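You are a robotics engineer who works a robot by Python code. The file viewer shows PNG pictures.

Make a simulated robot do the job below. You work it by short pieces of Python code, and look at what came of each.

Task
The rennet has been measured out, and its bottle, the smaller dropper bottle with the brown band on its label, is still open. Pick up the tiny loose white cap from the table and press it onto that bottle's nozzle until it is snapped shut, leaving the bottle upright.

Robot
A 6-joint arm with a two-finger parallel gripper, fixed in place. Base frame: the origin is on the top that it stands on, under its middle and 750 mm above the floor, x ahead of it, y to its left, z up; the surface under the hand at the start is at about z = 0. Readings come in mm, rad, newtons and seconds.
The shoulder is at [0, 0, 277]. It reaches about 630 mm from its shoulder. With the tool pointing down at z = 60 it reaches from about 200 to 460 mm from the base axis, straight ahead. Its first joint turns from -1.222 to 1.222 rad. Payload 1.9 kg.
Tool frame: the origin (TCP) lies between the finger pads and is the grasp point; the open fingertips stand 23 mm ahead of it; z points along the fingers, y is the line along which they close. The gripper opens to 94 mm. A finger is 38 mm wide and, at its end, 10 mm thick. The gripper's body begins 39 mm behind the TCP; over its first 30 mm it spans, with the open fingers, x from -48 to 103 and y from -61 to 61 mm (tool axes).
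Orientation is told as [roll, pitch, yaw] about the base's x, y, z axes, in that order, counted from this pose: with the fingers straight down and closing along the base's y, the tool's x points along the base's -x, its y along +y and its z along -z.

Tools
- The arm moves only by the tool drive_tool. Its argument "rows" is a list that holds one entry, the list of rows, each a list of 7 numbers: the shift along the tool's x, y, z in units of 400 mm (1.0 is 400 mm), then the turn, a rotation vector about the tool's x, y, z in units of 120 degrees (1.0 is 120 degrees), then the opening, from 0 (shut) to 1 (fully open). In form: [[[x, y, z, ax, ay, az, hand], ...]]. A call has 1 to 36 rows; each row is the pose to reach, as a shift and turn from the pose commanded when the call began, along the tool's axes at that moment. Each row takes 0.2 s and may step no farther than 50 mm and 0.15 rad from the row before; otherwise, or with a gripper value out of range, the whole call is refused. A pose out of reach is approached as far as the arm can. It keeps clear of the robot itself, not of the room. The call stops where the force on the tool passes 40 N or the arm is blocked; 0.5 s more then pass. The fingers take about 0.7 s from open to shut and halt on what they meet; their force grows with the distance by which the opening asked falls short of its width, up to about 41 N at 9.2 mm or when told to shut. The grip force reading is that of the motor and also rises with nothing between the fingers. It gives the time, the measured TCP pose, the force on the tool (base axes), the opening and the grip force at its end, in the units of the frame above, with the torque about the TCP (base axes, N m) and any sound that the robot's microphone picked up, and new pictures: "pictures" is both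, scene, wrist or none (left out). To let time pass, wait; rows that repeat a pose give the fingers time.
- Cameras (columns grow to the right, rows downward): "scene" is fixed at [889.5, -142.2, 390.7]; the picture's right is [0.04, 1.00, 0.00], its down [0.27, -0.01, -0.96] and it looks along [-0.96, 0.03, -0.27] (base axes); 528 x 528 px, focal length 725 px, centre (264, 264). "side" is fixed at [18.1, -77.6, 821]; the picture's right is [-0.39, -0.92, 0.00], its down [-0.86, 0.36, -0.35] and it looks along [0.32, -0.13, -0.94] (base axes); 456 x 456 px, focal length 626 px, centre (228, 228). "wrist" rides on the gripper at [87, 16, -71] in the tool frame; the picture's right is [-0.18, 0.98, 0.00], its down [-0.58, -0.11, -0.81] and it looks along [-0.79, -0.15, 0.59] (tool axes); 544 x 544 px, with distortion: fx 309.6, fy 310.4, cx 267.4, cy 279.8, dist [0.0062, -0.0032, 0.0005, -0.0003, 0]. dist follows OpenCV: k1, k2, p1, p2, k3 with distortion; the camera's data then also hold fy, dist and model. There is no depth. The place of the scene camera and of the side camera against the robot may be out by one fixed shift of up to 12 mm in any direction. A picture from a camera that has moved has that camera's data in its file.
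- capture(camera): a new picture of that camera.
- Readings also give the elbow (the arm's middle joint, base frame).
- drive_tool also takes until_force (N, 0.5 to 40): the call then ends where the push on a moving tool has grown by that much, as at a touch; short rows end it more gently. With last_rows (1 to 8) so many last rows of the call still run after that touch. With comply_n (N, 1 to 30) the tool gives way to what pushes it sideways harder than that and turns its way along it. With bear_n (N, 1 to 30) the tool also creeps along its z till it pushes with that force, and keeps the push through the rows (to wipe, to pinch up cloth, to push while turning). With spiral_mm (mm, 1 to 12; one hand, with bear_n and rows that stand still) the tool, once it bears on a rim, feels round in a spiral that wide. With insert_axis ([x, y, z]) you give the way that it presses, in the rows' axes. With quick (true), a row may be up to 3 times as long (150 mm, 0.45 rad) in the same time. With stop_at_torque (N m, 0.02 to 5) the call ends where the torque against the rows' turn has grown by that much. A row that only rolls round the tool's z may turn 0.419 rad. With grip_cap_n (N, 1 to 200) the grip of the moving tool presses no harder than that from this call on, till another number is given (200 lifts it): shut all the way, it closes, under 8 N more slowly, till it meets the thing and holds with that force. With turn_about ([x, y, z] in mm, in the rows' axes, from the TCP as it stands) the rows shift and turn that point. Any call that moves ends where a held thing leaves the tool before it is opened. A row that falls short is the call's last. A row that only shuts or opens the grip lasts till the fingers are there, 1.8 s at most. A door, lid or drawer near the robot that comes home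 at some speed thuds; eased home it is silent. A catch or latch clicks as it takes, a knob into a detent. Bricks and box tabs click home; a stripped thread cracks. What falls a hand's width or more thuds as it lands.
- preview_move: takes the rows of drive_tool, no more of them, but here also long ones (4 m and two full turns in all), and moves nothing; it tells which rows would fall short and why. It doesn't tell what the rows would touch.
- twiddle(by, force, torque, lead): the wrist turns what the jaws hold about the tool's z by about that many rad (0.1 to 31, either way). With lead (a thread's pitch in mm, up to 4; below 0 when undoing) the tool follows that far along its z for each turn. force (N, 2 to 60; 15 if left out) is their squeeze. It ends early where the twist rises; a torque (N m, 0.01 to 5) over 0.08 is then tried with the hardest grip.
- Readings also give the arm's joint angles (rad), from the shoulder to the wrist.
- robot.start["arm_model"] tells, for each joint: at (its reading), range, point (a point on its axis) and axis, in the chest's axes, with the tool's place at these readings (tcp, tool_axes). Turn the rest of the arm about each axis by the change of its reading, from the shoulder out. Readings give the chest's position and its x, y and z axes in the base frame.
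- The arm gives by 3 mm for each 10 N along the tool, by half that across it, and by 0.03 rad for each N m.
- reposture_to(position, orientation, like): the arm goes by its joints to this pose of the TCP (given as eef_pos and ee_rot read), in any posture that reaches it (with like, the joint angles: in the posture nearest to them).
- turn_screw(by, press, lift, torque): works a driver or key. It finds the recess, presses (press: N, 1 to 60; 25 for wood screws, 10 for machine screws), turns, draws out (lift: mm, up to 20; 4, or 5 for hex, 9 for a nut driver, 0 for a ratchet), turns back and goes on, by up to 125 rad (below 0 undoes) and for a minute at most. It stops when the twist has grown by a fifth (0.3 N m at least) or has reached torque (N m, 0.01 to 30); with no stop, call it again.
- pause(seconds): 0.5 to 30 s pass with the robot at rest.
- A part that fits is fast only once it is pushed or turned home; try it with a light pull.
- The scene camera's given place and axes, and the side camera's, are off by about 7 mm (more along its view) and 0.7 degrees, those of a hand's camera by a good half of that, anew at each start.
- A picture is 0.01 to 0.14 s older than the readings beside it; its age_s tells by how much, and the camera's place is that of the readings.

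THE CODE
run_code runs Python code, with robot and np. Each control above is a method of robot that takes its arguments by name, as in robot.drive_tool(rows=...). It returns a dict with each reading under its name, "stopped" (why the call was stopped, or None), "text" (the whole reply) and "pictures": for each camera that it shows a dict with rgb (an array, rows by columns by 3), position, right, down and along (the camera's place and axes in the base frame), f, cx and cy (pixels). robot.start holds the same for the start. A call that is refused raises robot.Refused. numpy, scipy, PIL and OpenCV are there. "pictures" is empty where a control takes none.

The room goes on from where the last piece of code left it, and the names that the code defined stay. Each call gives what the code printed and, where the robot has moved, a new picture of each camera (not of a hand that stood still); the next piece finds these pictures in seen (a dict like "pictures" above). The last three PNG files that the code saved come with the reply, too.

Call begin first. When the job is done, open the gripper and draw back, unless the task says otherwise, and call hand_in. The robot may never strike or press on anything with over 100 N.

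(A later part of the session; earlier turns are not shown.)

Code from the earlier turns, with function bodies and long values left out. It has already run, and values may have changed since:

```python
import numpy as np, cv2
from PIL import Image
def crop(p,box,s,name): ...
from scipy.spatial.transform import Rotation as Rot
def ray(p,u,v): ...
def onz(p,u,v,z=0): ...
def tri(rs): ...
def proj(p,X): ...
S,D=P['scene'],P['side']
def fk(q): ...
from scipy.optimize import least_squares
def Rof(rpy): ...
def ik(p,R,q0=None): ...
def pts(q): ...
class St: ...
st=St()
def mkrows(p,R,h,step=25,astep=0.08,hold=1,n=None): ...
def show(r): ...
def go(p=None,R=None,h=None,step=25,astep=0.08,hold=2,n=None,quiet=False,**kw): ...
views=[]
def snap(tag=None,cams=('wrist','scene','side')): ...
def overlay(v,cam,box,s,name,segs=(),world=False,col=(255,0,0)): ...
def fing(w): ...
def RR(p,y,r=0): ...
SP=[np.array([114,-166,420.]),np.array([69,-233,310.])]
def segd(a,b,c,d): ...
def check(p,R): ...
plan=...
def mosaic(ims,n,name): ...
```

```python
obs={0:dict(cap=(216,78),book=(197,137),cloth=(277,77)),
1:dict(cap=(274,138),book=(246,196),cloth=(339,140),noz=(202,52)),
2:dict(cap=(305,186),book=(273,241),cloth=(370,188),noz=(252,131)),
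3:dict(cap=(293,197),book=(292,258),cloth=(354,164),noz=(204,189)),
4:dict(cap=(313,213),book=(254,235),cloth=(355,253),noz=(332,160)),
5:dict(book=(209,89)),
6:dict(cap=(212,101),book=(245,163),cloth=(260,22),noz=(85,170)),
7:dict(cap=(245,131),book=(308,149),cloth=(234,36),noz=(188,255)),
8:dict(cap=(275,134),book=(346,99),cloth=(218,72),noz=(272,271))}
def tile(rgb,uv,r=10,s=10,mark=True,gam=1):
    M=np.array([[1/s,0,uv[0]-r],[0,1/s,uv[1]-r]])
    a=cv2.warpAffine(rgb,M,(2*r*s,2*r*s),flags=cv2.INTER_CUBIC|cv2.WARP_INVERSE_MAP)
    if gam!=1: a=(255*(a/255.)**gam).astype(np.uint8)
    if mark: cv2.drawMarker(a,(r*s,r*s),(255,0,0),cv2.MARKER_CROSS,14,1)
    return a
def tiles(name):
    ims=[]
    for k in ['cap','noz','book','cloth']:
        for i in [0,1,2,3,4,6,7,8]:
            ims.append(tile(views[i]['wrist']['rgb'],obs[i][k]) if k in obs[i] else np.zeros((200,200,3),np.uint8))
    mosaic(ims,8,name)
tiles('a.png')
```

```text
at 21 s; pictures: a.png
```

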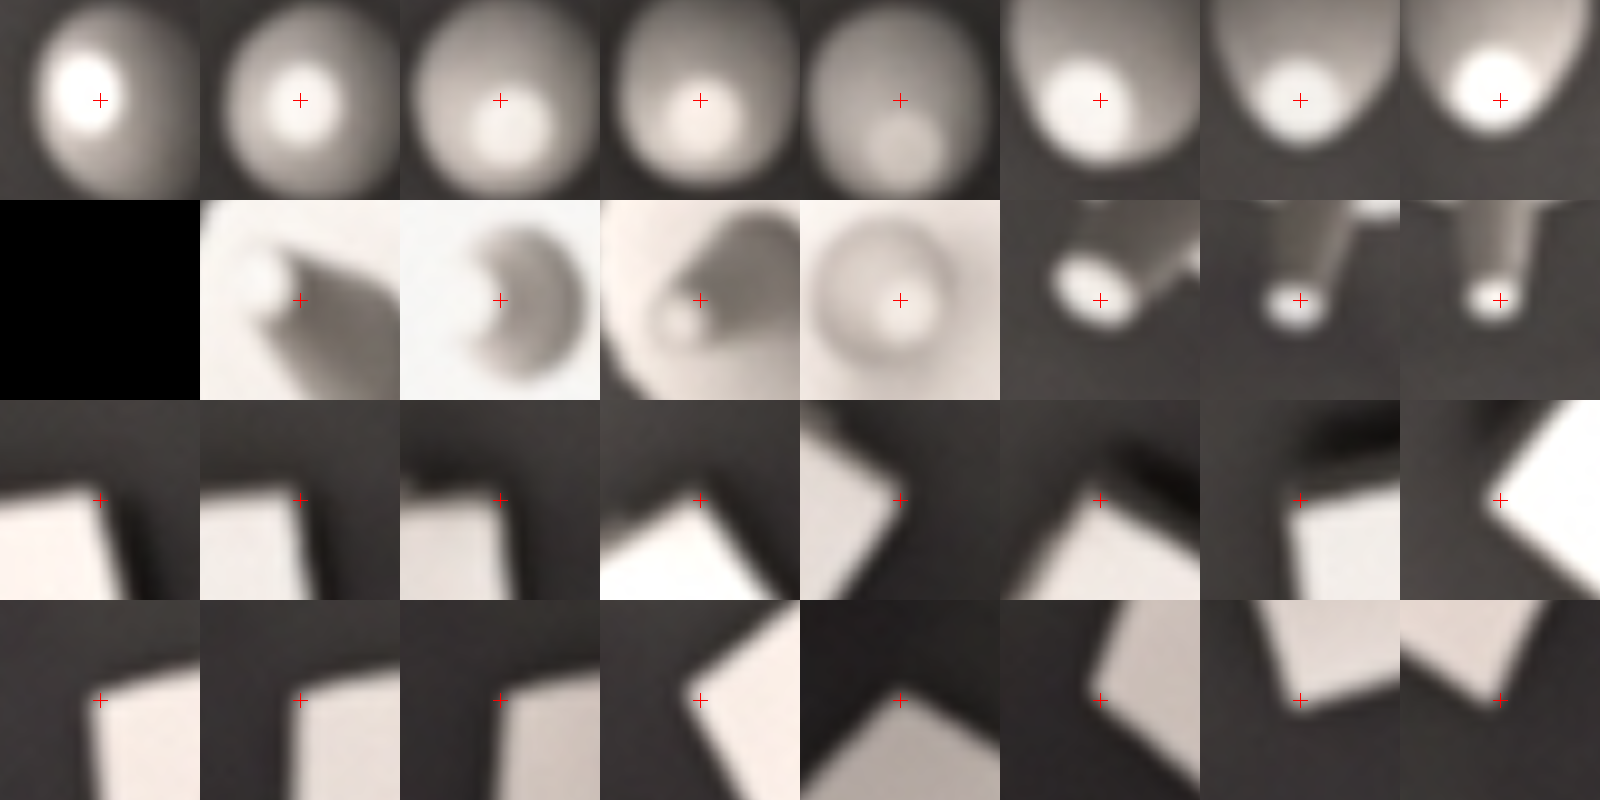

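```python
idx=[0,1,2,3,4,6,7,8]
adj={'cap':[(-1.2,-.7),(.2,.4),(1.2,2.6),(.4,1.9),(.7,4.6),(-1.2,.6),(0,.1),(-.6,-1.1)],
'noz':[None,(-3.8,-1.4),(-3.3,.2),(-1.8,1.9),(.6,.9),(-.7,-.9),(-.5,.5),(-.6,-.1)],
'book':[(-.4,-1.3),(-.4,-1.1),(0,-.4),(0,-1),(.7,-.9),(-.8,-1.4),(-1.5,.7),(-1.7,.2)],
'cloth':[(-1.2,-.8),(-.6,-.8),(0,-.7),(-2,-1),(0,-1.3),(-1.2,-.2),(-.9,1.6),(-.3,1.2)]}
O=[]
for k in adj:
    for i,a in zip(idx,adj[k]):
        if a: O.append((i,k,np.array(obs[i][k])+a))
O.append((5,'book',np.array([209,89.])))
def camfix(p,x):
    C=np.array([p['right'],p['down'],p['along']]).T
    C2=C@Rot.from_rotvec(x[3:6]).as_matrix()
    q=dict(p);q['position']=np.array(p['position'])+C@x[:3];q['right'],q['down'],q['along']=C2.T
    return q
names=['cap','noz','book','cloth']
X0=np.array([[295,-206,22],[284,-253,116],[349,-196,12],[261,-164,2.]])
def res(x):
    X=x[6:].reshape(-1,3);r=[]
    for i,k,uv in O: r+=list(proj(camfix(views[i]['wrist'],x),X[names.index(k)])-uv)
    return np.r_[r,x[:3]/5*0.5,x[3:6]/0.008*0.5]
s=least_squares(res,np.r_[np.zeros(6),X0.ravel()])
print(s.x[:3].round(2),np.degrees(s.x[3:6]).round(2));print(s.x[6:].reshape(-1,3).round(1));print(np.std(s.fun))
print(np.sqrt(np.diag(np.linalg.inv(s.jac.T@s.jac))).round(3)*0.5)
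for (i,k,uv),e in zip(O,s.fun[:2*len(O)].reshape(-1,2)): print(i,k,e.round(1),end='; ')
HX=s.x[:6].copy(); CAP,NOZ=s.x[6:9].copy(),s.x[9:12].copy()
for v in views:
    p=v['wrist'];print(v['R'].T@(p['position']-v['p']))
```

```text
[1.56 0.73 6.53] [-0.56 -0.37 -0.21]
[[ 290.3 -204.3   24.5]
 [ 279.4 -252.9  118.8]
 [ 343.3 -194.1   14.1]
 [ 256.4 -163.6    6.2]]
0.7067218838170481
[0.4885 0.709  0.507  0.0025 0.002  0.0015 0.16   0.2115 0.7435 0.215
 0.3995 0.684  0.2165 0.2025 0.748  0.2    0.1885 0.7475]
0 cap [ 0.4 -0.6]; 1 cap [-0.9  1.1]; 2 cap [-0.2  0.5]; 3 cap [ 0.6 -1.2]; 4 cap [-0.2 -0.2]; 6 cap [ 0.3 -1. ]; 7 cap [-0.   1.4]; 8 cap [ 0.2 -0.2]; 1 noz [-1.3  0.7]; 2 noz [0.1 1. ]; 3 noz [ 0.1 -1. ]; 4 noz [ 0.8 -0.3]; 6 noz [ 0.3 -1. ]; 7 noz [0.3 0.8]; 8 noz [0.  0.3]; 0 book [ 0.4 -0.5]; 1 book [-1.   1.1]; 2 book [0.1 0.2]; 3 book [ 0.4 -0.8]; 4 book [0.1 0.1]; 6 book [ 0.3 -0.7]; 7 book [-0.3  0.7]; 8 book [-0.3 -0.4]; 0 cloth [0.5 0.1]; 1 cloth [-0.9  1. ]; 2 cloth [-0.   0.2]; 3 cloth [ 1.  -0.8]; 4 cloth [-0.3 -0.3]; 6 cloth [ 0.  -1.8]; 7 cloth [0.2 2.4]; 8 cloth [-0.  -0.9]; 5 book [-0.7  0.3]; [ 87.83708905  14.88909764 -72.04929256]
[ 87.9778424   17.11210623 -70.47180335]
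[ 86.96388466  16.06124845 -72.27889777]
[ 86.54835447  16.0524945  -71.37975735]
[ 86.25664154  15.03510397 -72.10324153]
[ 86.9922157   16.04420949 -70.28931461]
[ 86.27996352  16.46232505 -72.44701338]
[ 87.72639283  18.01684556 -72.56978211]
[ 88.29954255  15.69467736 -70.60827067]
at 21 s; pictures: none, as the robot has not moved
```

```python
print('cup',[onz(D,*uv,95).round() for uv in [(102,243),(145,238),(135,215),(135,275)]])
RP=RR(30,75); nP=np.array([np.cos(np.radians(75)),np.sin(np.radians(75)),0]); mP=np.array([nP[1],-nP[0],0])
for z in (180,90,31): print(check((CAP[0],CAP[1],z),RP))
for z in (180,130): print(check((NOZ[0],NOZ[1],z),RR(30,50)),check((NOZ[0],NOZ[1],z),RP))
go((305,-165,190),RR(5,0),quiet=True)
go((300,-185,185),RP,h=36/94)
snap('hover')
```

```text
cup [array([308., -32.,  95.]), array([294., -82.,  95.]), array([327., -81.,  95.]), array([254., -55.,  95.])]
{'q': array([ 0.38,  0.69, -0.  ,  1.72, -1.  ,  0.95, -1.39]), 'e': np.float64(0.0), 'arm': 113, 'cam': 189, 'camh': 93}
{'q': array([ 0.38,  0.96,  0.  ,  1.73, -1.17,  0.74, -1.02]), 'e': np.float64(0.0), 'arm': 119, 'cam': 221, 'camh': 120}
{'q': array([ 0.38,  1.15,  0.  ,  1.65, -1.3 ,  0.68, -0.82]), 'e': np.float64(0.0), 'arm': 140, 'cam': 254, 'camh': 164}
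{'q': array([ 0.51,  0.84, -0.  ,  1.39, -0.95,  1.29, -1.42]), 'e': np.float64(0.0), 'arm': 88, 'cam': 175, 'camh': 61} {'q': array([ 0.52,  0.72, -0.  ,  1.65, -1.  ,  0.91, -1.51]), 'e': np.float64(0.0), 'arm': 89, 'cam': 192, 'camh': 75}
{'q': array([ 0.51,  0.96,  0.  ,  1.41, -0.95,  1.14, -1.28]), 'e': np.float64(0.0), 'arm': 95, 'cam': 187, 'camh': 71} {'q': array([ 0.52,  0.86, -0.  ,  1.67, -1.09,  0.78, -1.3 ]), 'e': np.float64(0.0), 'arm': 88, 'cam': 203, 'camh': 83}
{'stopped': None, 'eef_pos': [300.0, -185.9, 185.3], 'ee_rot': [-0.003, 0.523, 1.307], 'force': [0.2, -0.1, 0.6], 'wrist_torque': [-0.01, -0.01, 0.01], 'width': 36.4, 'grip_force': 0.1, 'joint angles': [0.312, 0.686, 0.0, 1.703, -0.988, 1.005, -1.381], 'elbow': [170.6, -57.2, 460.1]}
at 30 s; pictures: scene, wrist, side
```

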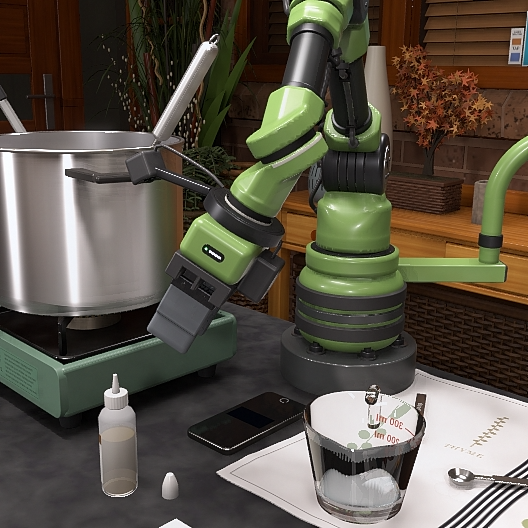

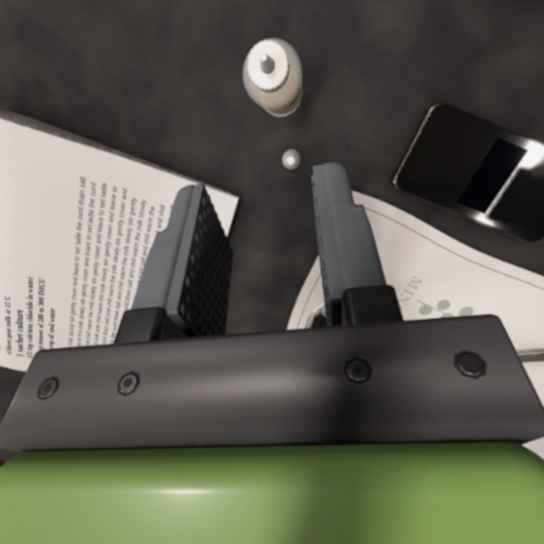

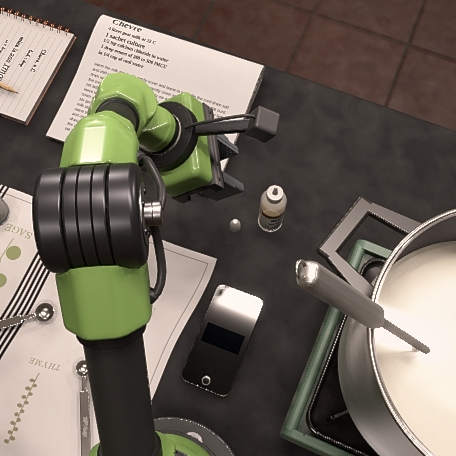

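```python
c0=np.array([CAP[0],CAP[1],0])
go(c0+10*nP+[0,0,150],step=15,quiet=True); snap('d150')
go(c0+10*nP+[0,0,75],step=12); v=snap('d75')
def circ(c,r,z): return [(c[0]+r*np.cos(a),c[1]+r*np.sin(a),z) for a in np.linspace(0,2*np.pi,25)]
def fixv(v):
    w=dict(v);w['wrist']=camfix(v['wrist'],HX);return w
def T(v,segs): return [[v['p']+v['R']@np.array(x,float) for x in s] for s in segs]
overlay(fixv(v),'wrist',(150,0,400,300),4,'a.png',T(v,fing(36.4))+[[CAP],[NOZ],circ(CAP,8,2),circ(NOZ,17.5,2)],world=True)
overlay(v,'scene',(60,300,300,528),4,'b.png')
```

```text
{'stopped': None, 'eef_pos': [293.1, -195.5, 76.3], 'ee_rot': [-0.003, 0.525, 1.306], 'force': [0.4, 0.2, -0.4], 'wrist_torque': [0.0, 0.01, -0.03], 'width': 36.4, 'grip_force': 0.0, 'joint angles': [0.347, 1.004, 0.0, 1.716, -1.201, 0.731, -0.948], 'elbow': [216.7, -78.4, 396.6]}
at 33 s; pictures: scene, wrist, side, a.png, b.png
```

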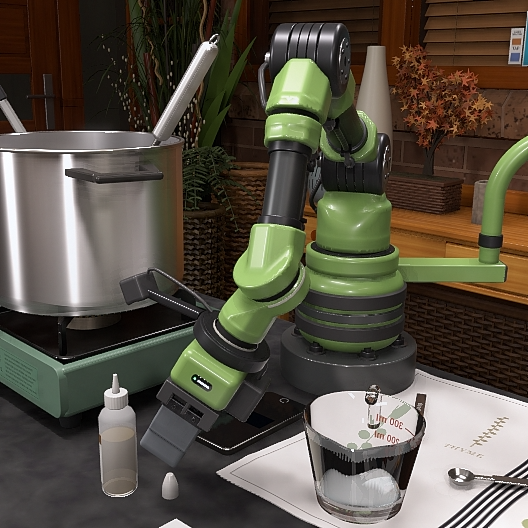

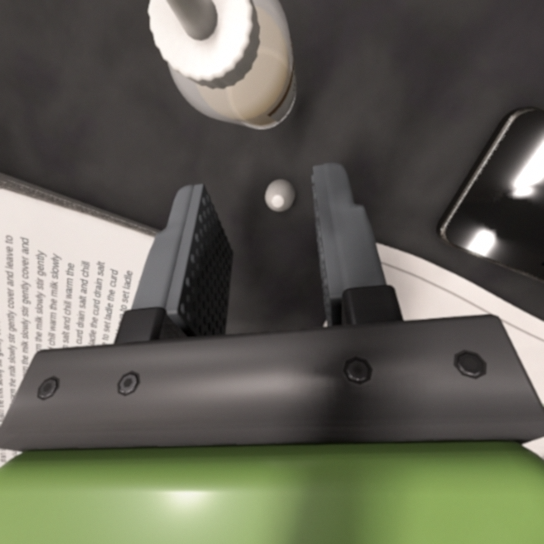

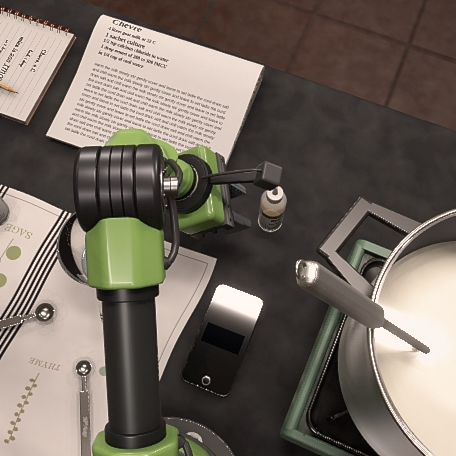

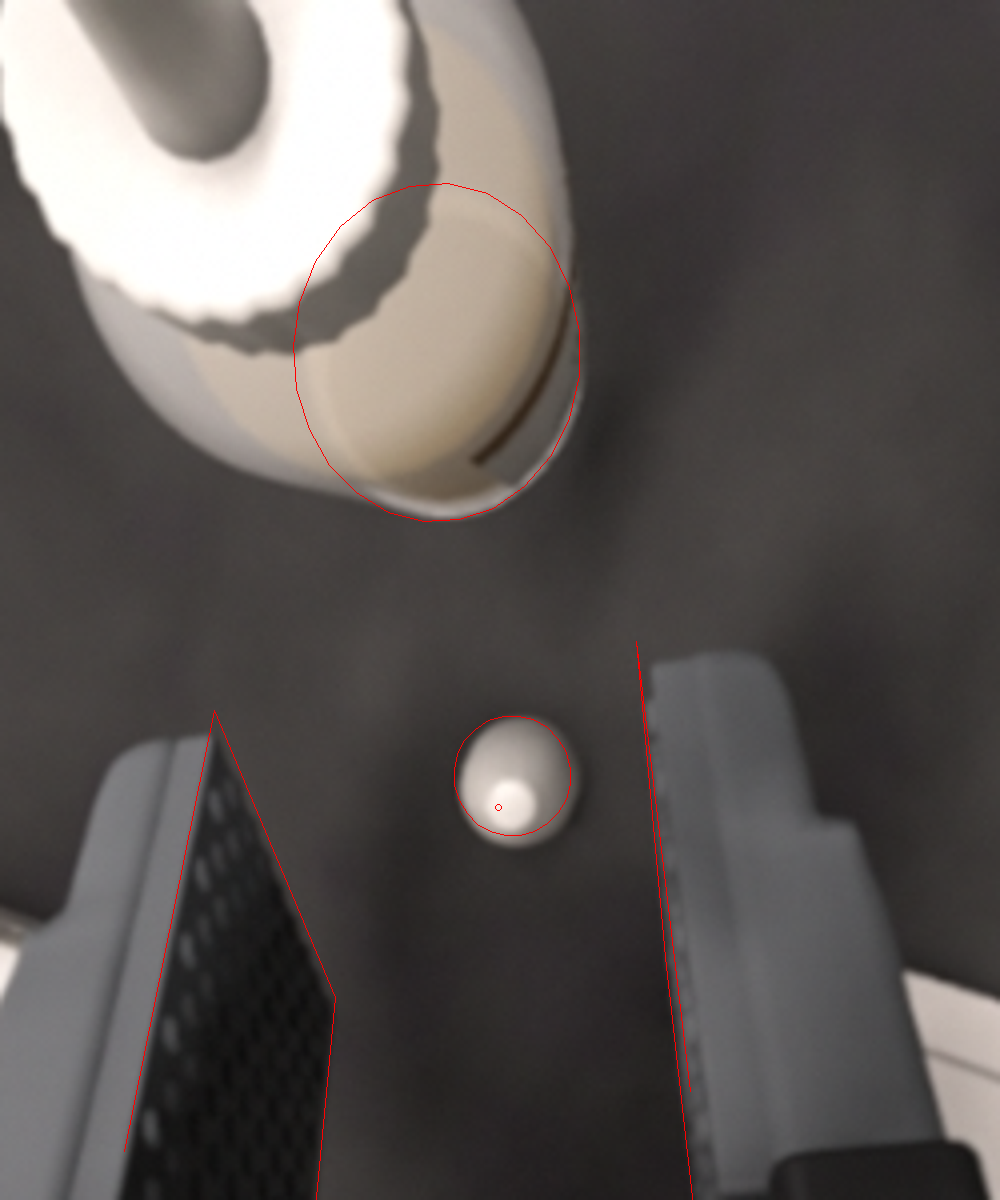

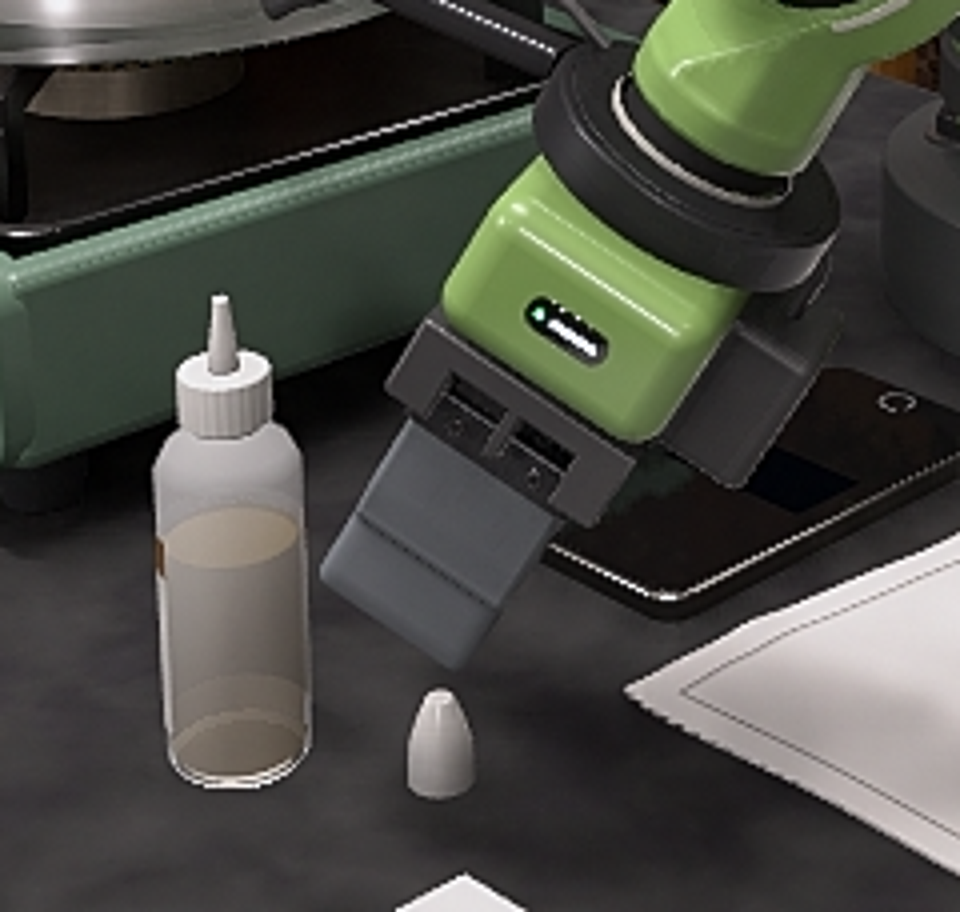

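```python
go(c0+4*nP-0.5*mP+[0,0,45],step=6,until_force=4); v=snap('d45')
overlay(fixv(v),'wrist',(150,50,400,300),4,'a.png',T(v,fing(36.4))+[[CAP],[NOZ],circ(CAP,8,2),circ(NOZ,17.5,2)],world=True)
overlay(v,'scene',(60,300,300,528),4,'b.png')
```

```text
{'stopped': None, 'eef_pos': [291.8, -201.9, 44.8], 'ee_rot': [-0.005, 0.524, 1.307], 'force': [0.7, -0.2, 0.3], 'wrist_torque': [0.01, 0.0, -0.01], 'width': 36.4, 'grip_force': 0.1, 'joint angles': [0.367, 1.107, 0.0, 1.676, -1.281, 0.686, -0.845], 'elbow': [225.5, -85.0, 370.8]}
at 35 s; pictures: scene, wrist, side, a.png, b.png
```

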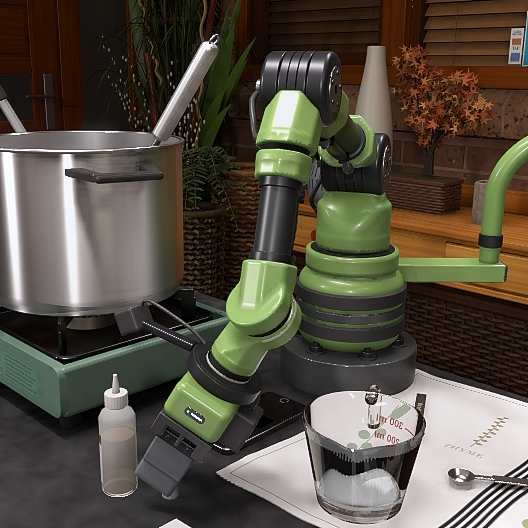

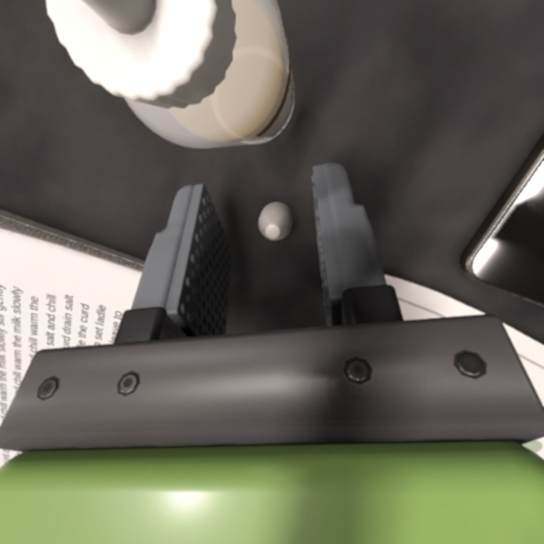

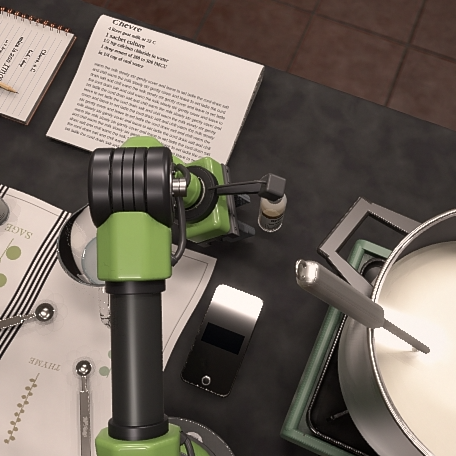

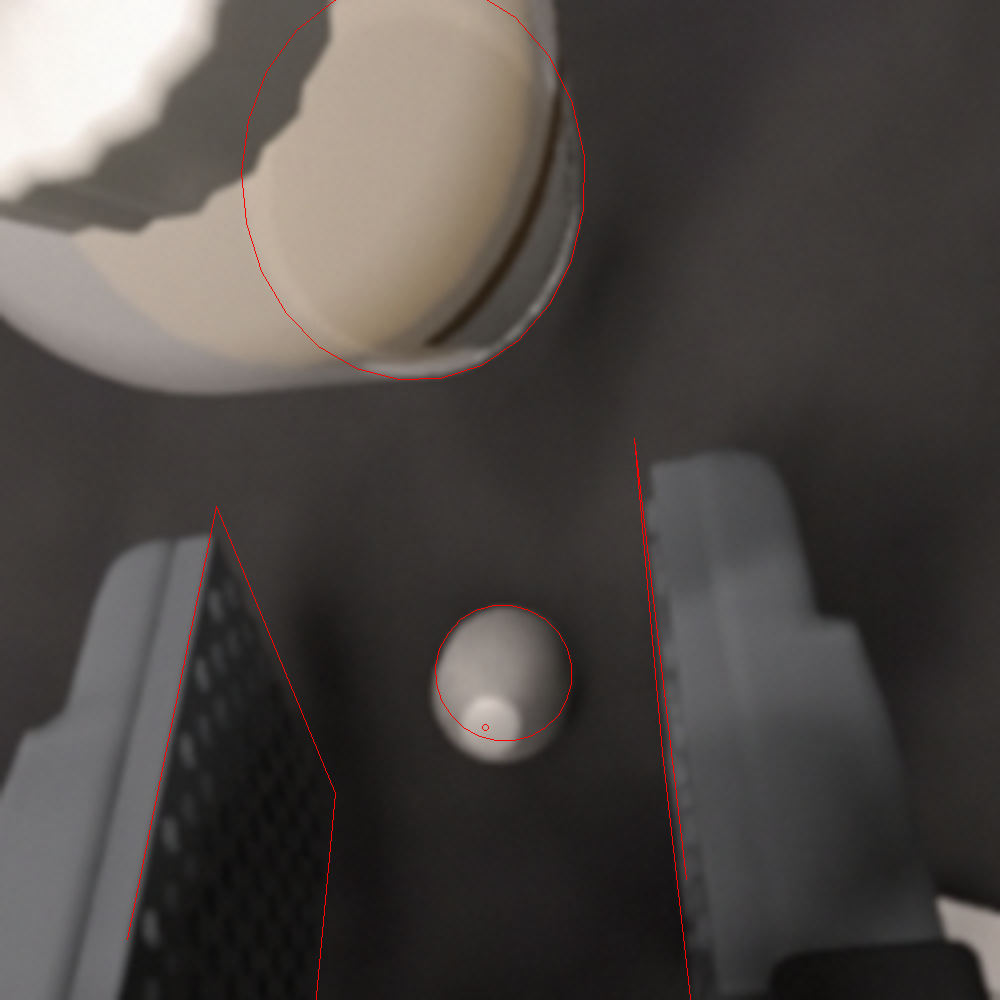

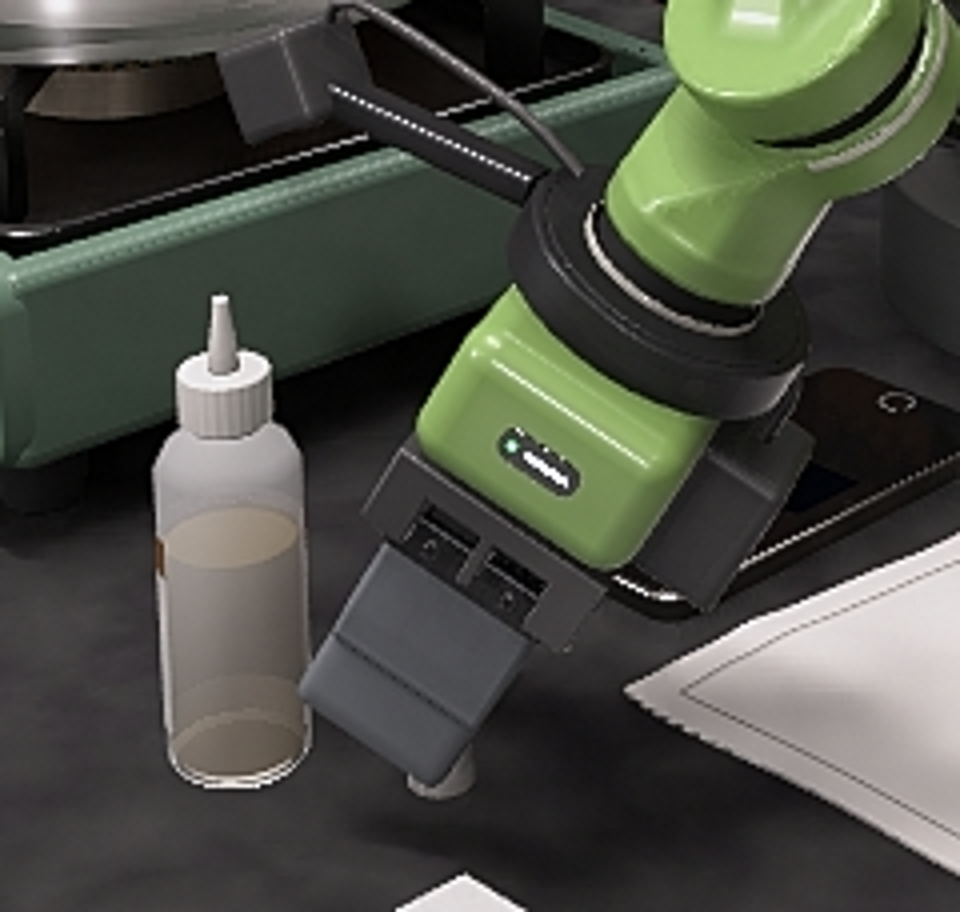

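```python
go(c0+1.5*nP-0.3*mP+[0,0,38],step=3,until_force=3)
r=go(c0+1.5*nP-0.3*mP+[0,0,26],step=0.6,until_force=2.5)
v=snap('touch')
```

```text
{'stopped': None, 'eef_pos': [291.6, -203.5, 37.1], 'ee_rot': [-0.003, 0.524, 1.309], 'force': [0.1, 0.6, 0.7], 'wrist_torque': [0.01, 0.0, 0.01], 'width': 36.4, 'grip_force': 0.1, 'joint angles': [0.375, 1.134, 0.0, 1.658, -1.295, 0.679, -0.833], 'elbow': [228.4, -89.9, 363.0]}
time_s: 39.9
eef_pos: [290.7, -202.7, 29.3]
ee_rot: [-0.003, 0.524, 1.31]
force: [0.1, 0.3, -0.7]
wrist_torque: [-0.01, 0.01, 0.0]
width: 36.4
grip_force: 0.1
joint angles: [0.374, 1.159, 0.0, 1.651, -1.318, 0.67, -0.798]
elbow: [229.9, -90.8, 358.7]
joints allow a turn about the tool's z of: [3.84, -2.094]
chest position: [-0.5, -0.4, 276.5]
chest axes: [[1.0, 0.0, 0.0], [0.0, 1.0, 0.0], [0.0, 0.0, 1.0]]
stopped in row 16: the force on the tool changed by as much as was asked; the commanded pose now lies on the row's line, as far along as the tool got
{'stopped': "stopped in row 16: the force on the tool changed by as much as was asked; the commanded pose now lies on the row's line, as far along as the tool got", 'eef_pos': [290.7, -202.7, 29.3], 'ee_rot': [-0.003, 0.524, 1.31], 'force': [0.1, 0.3, -0.7], 'wrist_torque': [-0.01, 0.01, 0.0], 'width': 36.4, 'grip_force': 0.1, 'joint angles': [0.374, 1.159, 0.0, 1.651, -1.318, 0.67, -0.798], 'elbow': [229.9, -90.8, 358.7]}
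at 40 s; pictures: scene, wrist, side
```

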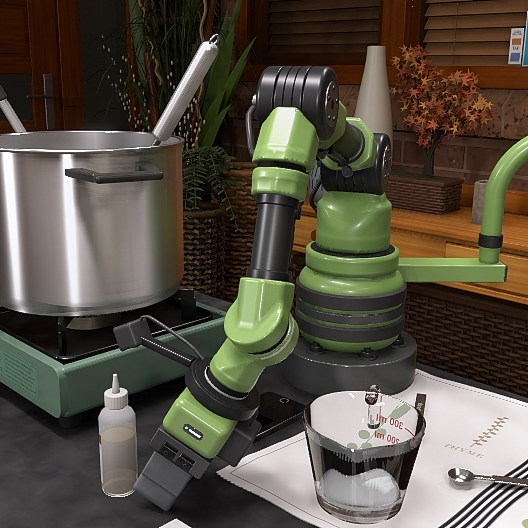

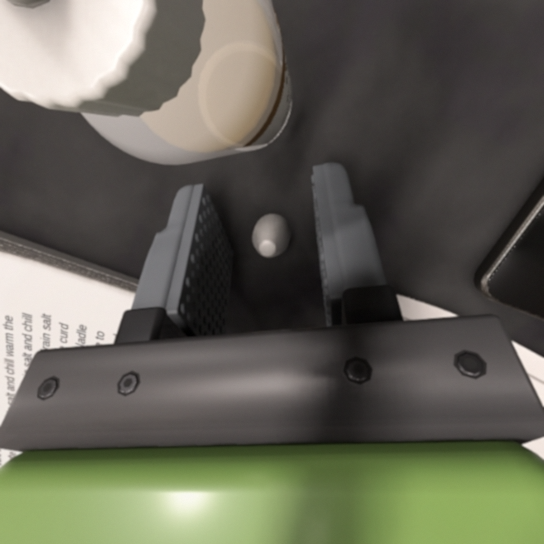

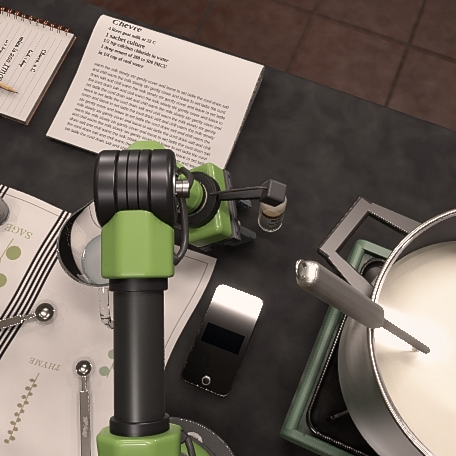

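```python
Cs=[v['R'].T@np.array([v['wrist'][k] for k in('right','down','along')]).T for v in views]
Cm=Rot.from_matrix(Cs).mean().as_matrix(); pm=np.mean([v['R'].T@(v['wrist']['position']-v['p']) for v in views],0)
print(Cm.T.round(3),pm)
def toolcam(rgb=None):
    p=dict(views[0]['wrist']);p['position']=pm.copy();p['right'],p['down'],p['along']=Cm.T;p=camfix(p,HX);p['rgb']=rgb;return p
def worldcam(rgb,p,R):
    c=toolcam(rgb);c['position']=p+R@c['position']
    for k in('right','down','along'): c[k]=R@c[k]
    return c
v=views[-1]
w=dict(v);w['wrist']=worldcam(v['wrist']['rgb'],v['p'],RP);w['R']=RP
overlay(w,'wrist',(210,160,340,290),8,'a.png',T(w,fing(36.4))+[[CAP],circ(CAP,8,0),circ(CAP,8,9)],world=True)
for z in(22,23,24): 
    X=onz(w['wrist'],267.3,247.6,z);print(X,(X-v['p'])@nP,(X-v['p'])@mP)
```

```text
[[-0.184  0.983  0.001]
 [-0.581 -0.108 -0.806]
 [-0.793 -0.149  0.591]] [ 87.02766861  16.2597694  -71.66275641]
[ 290.03361899 -204.20118528   22.        ] -1.6225057259005422 -0.2551392861111139
[ 289.80165732 -204.47209847   23.        ] -1.9442238726436698 -0.40907956066239837
[ 289.56969565 -204.74301166   24.        ] -2.2659420193867974 -0.5630198352136829
at 40 s; pictures: a.png
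```

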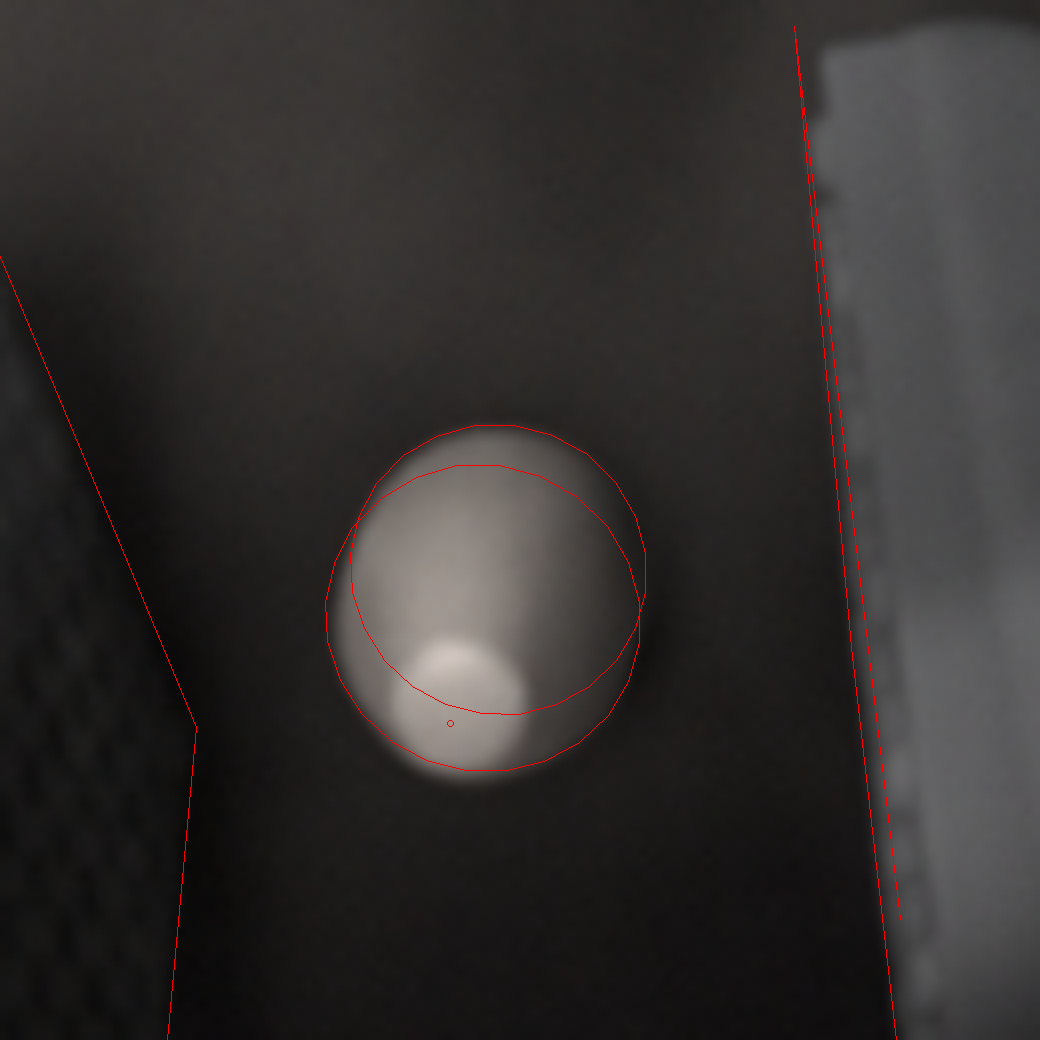

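```python
go(st.p-1.5*nP-0.2*mP+[0,0,1.3],RP,n=2)
go(h=24/94,n=1,hold=3)
r=go(h=0,n=1,hold=8,grip_cap_n=7)
v=snap('grip7')
r=go(h=0,n=1,hold=5,grip_cap_n=25)
v=snap('grip25')
mosaic([tile(views[i]['wrist']['rgb'],(270,235),50,5,False,0.7) for i in(-3,-2,-1)],3,'a.png')
```

```text
{'stopped': None, 'eef_pos': [290.1, -203.9, 30.3], 'ee_rot': [-0.004, 0.523, 1.308], 'force': [0.1, -0.2, -0.4], 'wrist_torque': [0.0, 0.02, -0.02], 'width': 36.4, 'grip_force': 0.2, 'joint angles': [0.379, 1.157, 0.0, 1.651, -1.318, 0.67, -0.805], 'elbow': [225.0, -92.6, 360.8]}
{'stopped': None, 'eef_pos': [290.3, -203.9, 30.2], 'ee_rot': [0.005, 0.528, 1.312], 'force': [-0.8, -0.1, -0.3], 'wrist_torque': [0.0, 0.0, 0.01], 'width': 24.0, 'grip_force': 0.1, 'joint angles': [0.377, 1.159, 0.0, 1.642, -1.302, 0.681, -0.827], 'elbow': [226.6, -90.9, 358.7]}
{'stopped': None, 'eef_pos': [290.3, -203.9, 30.2], 'ee_rot': [0.005, 0.528, 1.312], 'force': [-0.2, -0.5, 1.1], 'wrist_torque': [-0.03, -0.03, 0.0], 'width': 14.5, 'grip_force': 8.6, 'joint angles': [0.377, 1.159, 0.0, 1.642, -1.302, 0.681, -0.827], 'elbow': [226.6, -90.9, 358.7]}
{'stopped': None, 'eef_pos': [290.3, -203.9, 30.2], 'ee_rot': [0.005, 0.528, 1.312], 'force': [-0.3, -0.3, 0.4], 'wrist_torque': [-0.01, 0.01, 0.0], 'width': 13.7, 'grip_force': 21.7, 'joint angles': [0.377, 1.159, 0.0, 1.642, -1.302, 0.681, -0.827], 'elbow': [226.6, -90.9, 358.7]}
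at 46 s; pictures: scene, wrist, side, a.png
```

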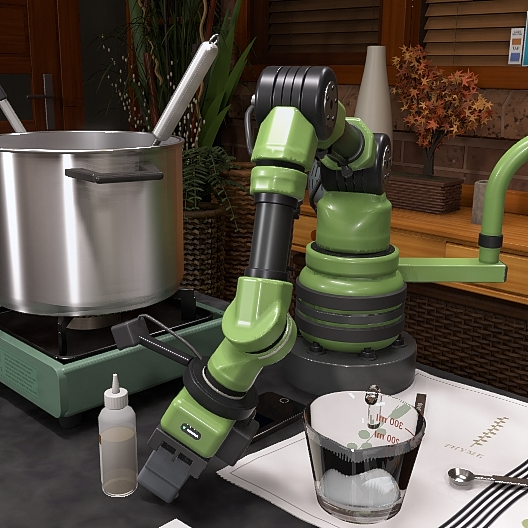

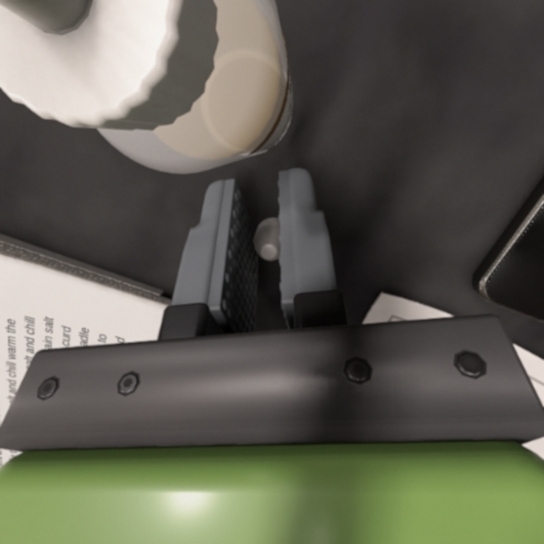

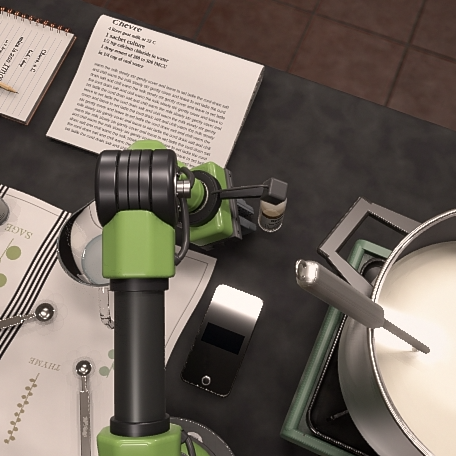

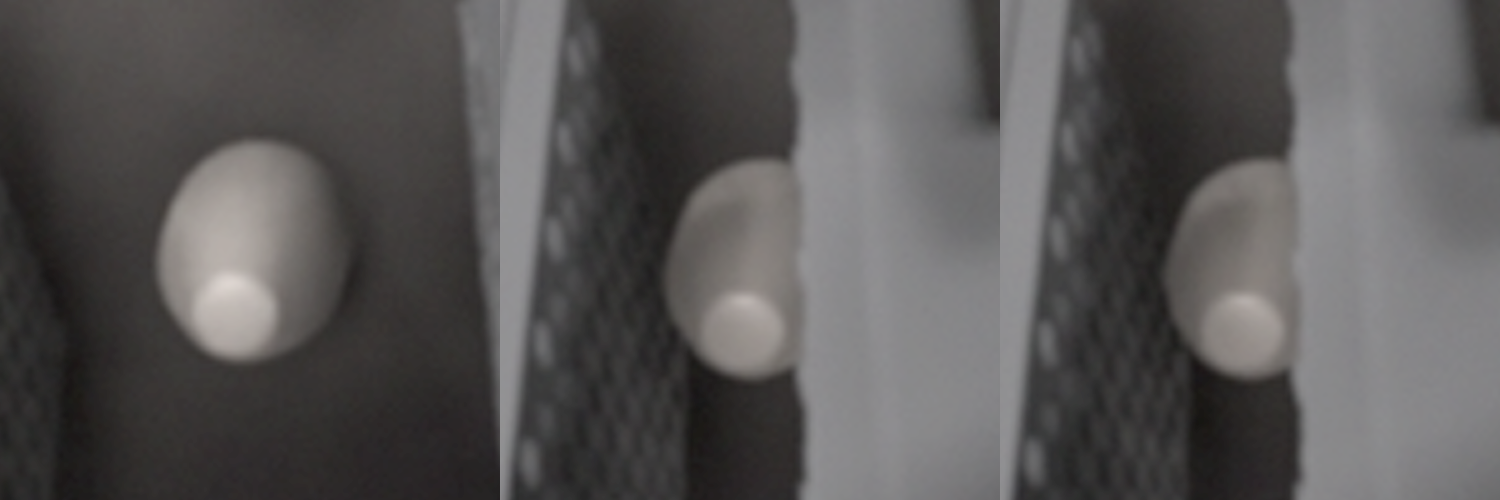

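```python
vg=views[-1]
wc=worldcam(vg['wrist']['rgb'],vg['p'],RP)
X=onz(wc,220+1242/5-200,185+330/5,21.5);print(X,(X-vg['p'])@nP,(X-vg['p'])@mP)
p0=st.p.copy()
go(p0+[0,0,6],step=3,quiet=True)
go(p0+12*nP+[0,0,25],step=6,quiet=True); snap('l25')
go(p0+14*nP+[0,0,135],step=15); v=snap('l135')
mosaic([tile(views[i]['wrist']['rgb'],(270,235),50,5,False,0.7) for i in(-3,-2,-1)],3,'a.png')
overlay(v,'scene',(60,280,260,440),5,'b.png')
```

```text
[ 290.12015262 -203.65788157   21.5       ] 0.18732051398967023 -0.23638409160474547
{'stopped': None, 'eef_pos': [295.2, -190.7, 166.1], 'ee_rot': [0.005, 0.526, 1.313], 'force': [0.6, -0.6, 0.2], 'wrist_torque': [0.03, -0.02, 0.03], 'width': 13.7, 'grip_force': 22.5, 'joint angles': [0.335, 0.733, 0.0, 1.733, -1.019, 0.935, -1.309], 'elbow': [180.1, -60.2, 454.4]}
at 50 s; pictures: scene, wrist, side, a.png, b.png
```

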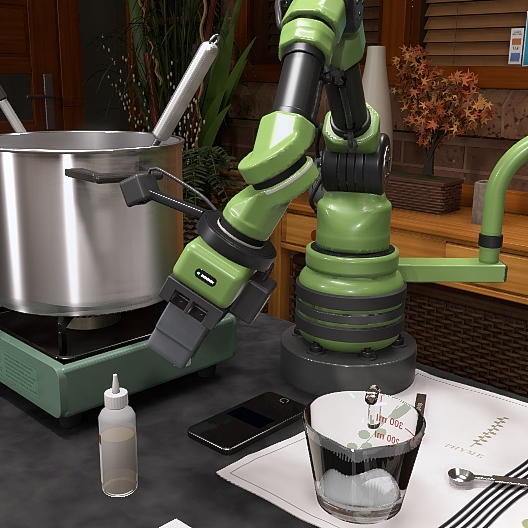

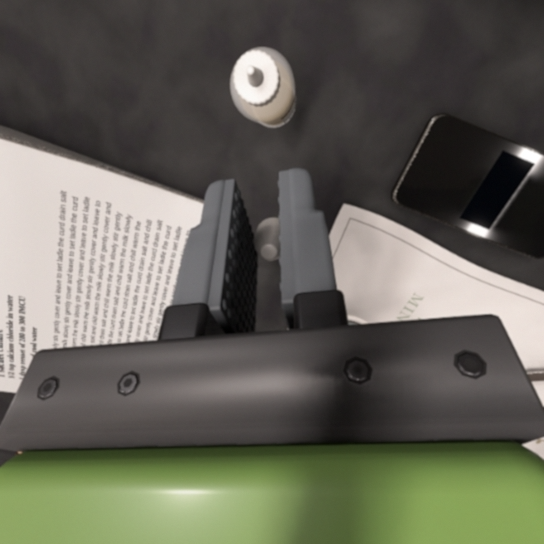

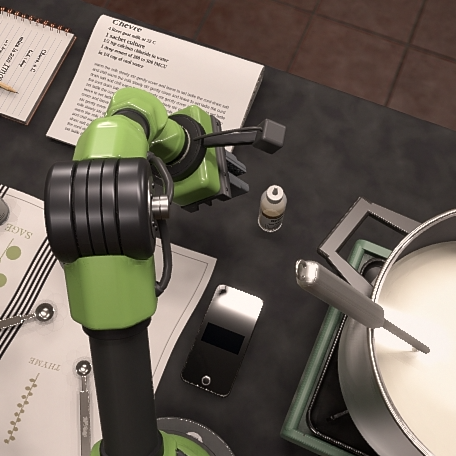

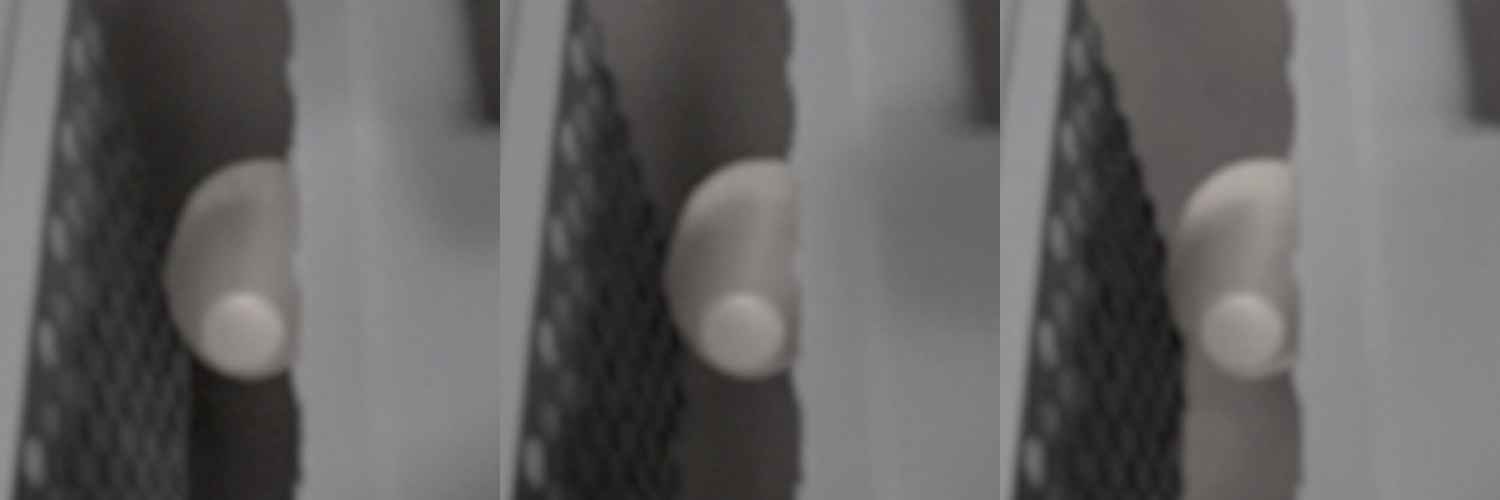

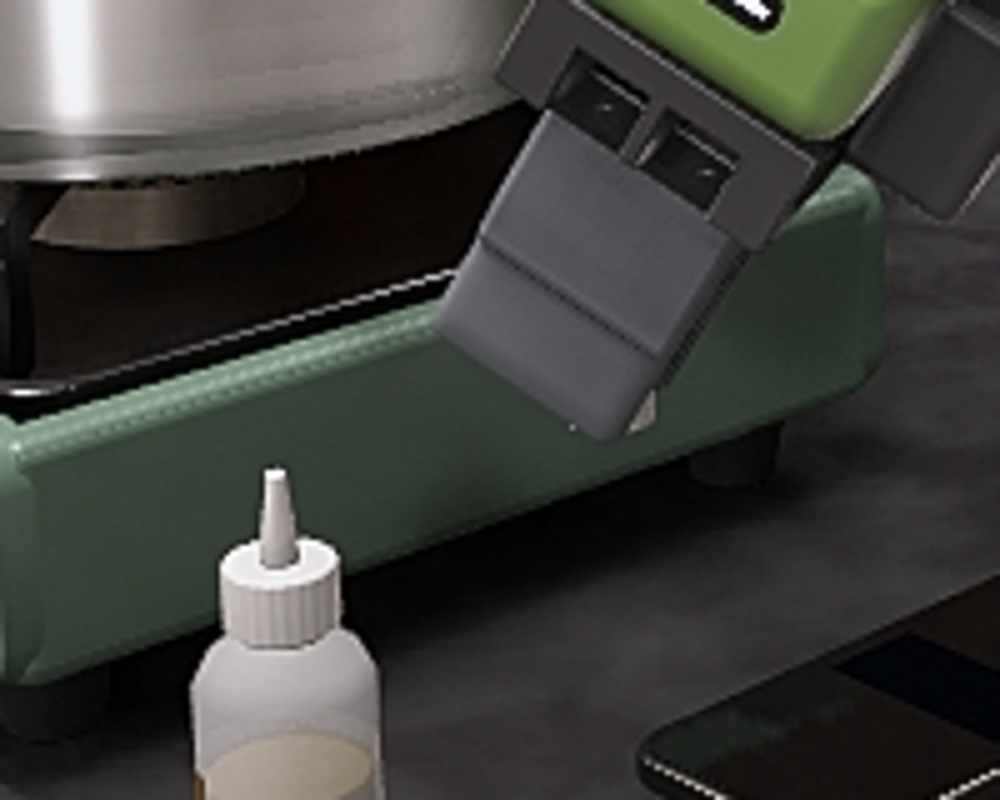

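```python
RQ=RR(30.1,42); nQ=np.array([np.cos(np.radians(42)),np.sin(np.radians(42)),0]); mQ=np.array([nQ[1],-nQ[0],0])
n0=np.array([NOZ[0],NOZ[1],0])
for z in(165,150,125): print(check(n0+[0,0,z],RQ))
go(n0+35*nQ+[0,0,163],RQ,step=15); snap('a35')
go(n0+15*nQ+[0,0,160],RQ,step=8); v=snap('a15')
overlay(v,'scene',(70,310,190,430),8,'b.png')
overlay(v,'wrist',(180,100,360,300),5,'a.png')
```

```text
{'q': array([ 0.52,  0.92, -0.  ,  1.31, -0.93,  1.36, -1.35]), 'e': np.float64(0.0), 'arm': 90, 'cam': 174, 'camh': 58}
{'q': array([ 0.52,  0.95,  0.  ,  1.32, -0.93,  1.32, -1.31]), 'e': np.float64(0.0), 'arm': 93, 'cam': 178, 'camh': 61}
{'q': array([ 0.52,  1.01,  0.  ,  1.32, -0.92,  1.25, -1.25]), 'e': np.float64(0.0), 'arm': 99, 'cam': 185, 'camh': 72}
{'stopped': None, 'eef_pos': [304.3, -229.4, 163.4], 'ee_rot': [0.004, 0.529, 0.737], 'force': [0.1, 0.1, -0.3], 'wrist_torque': [0.03, 0.01, -0.01], 'width': 13.7, 'grip_force': 21.6, 'joint angles': [0.44, 0.972, 0.0, 1.203, -0.939, 1.468, -1.361], 'elbow': [205.5, -97.1, 400.4]}
{'stopped': None, 'eef_pos': [290.1, -241.9, 161.3], 'ee_rot': [0.004, 0.529, 0.737], 'force': [0.3, -0.5, -0.1], 'wrist_torque': [0.01, -0.01, -0.03], 'width': 13.7, 'grip_force': 22.1, 'joint angles': [0.485, 0.946, 0.0, 1.274, -0.934, 1.393, -1.34], 'elbow': [196.5, -104.5, 410.7]}
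at 54 s; pictures: scene, wrist, side, b.png, a.png
```

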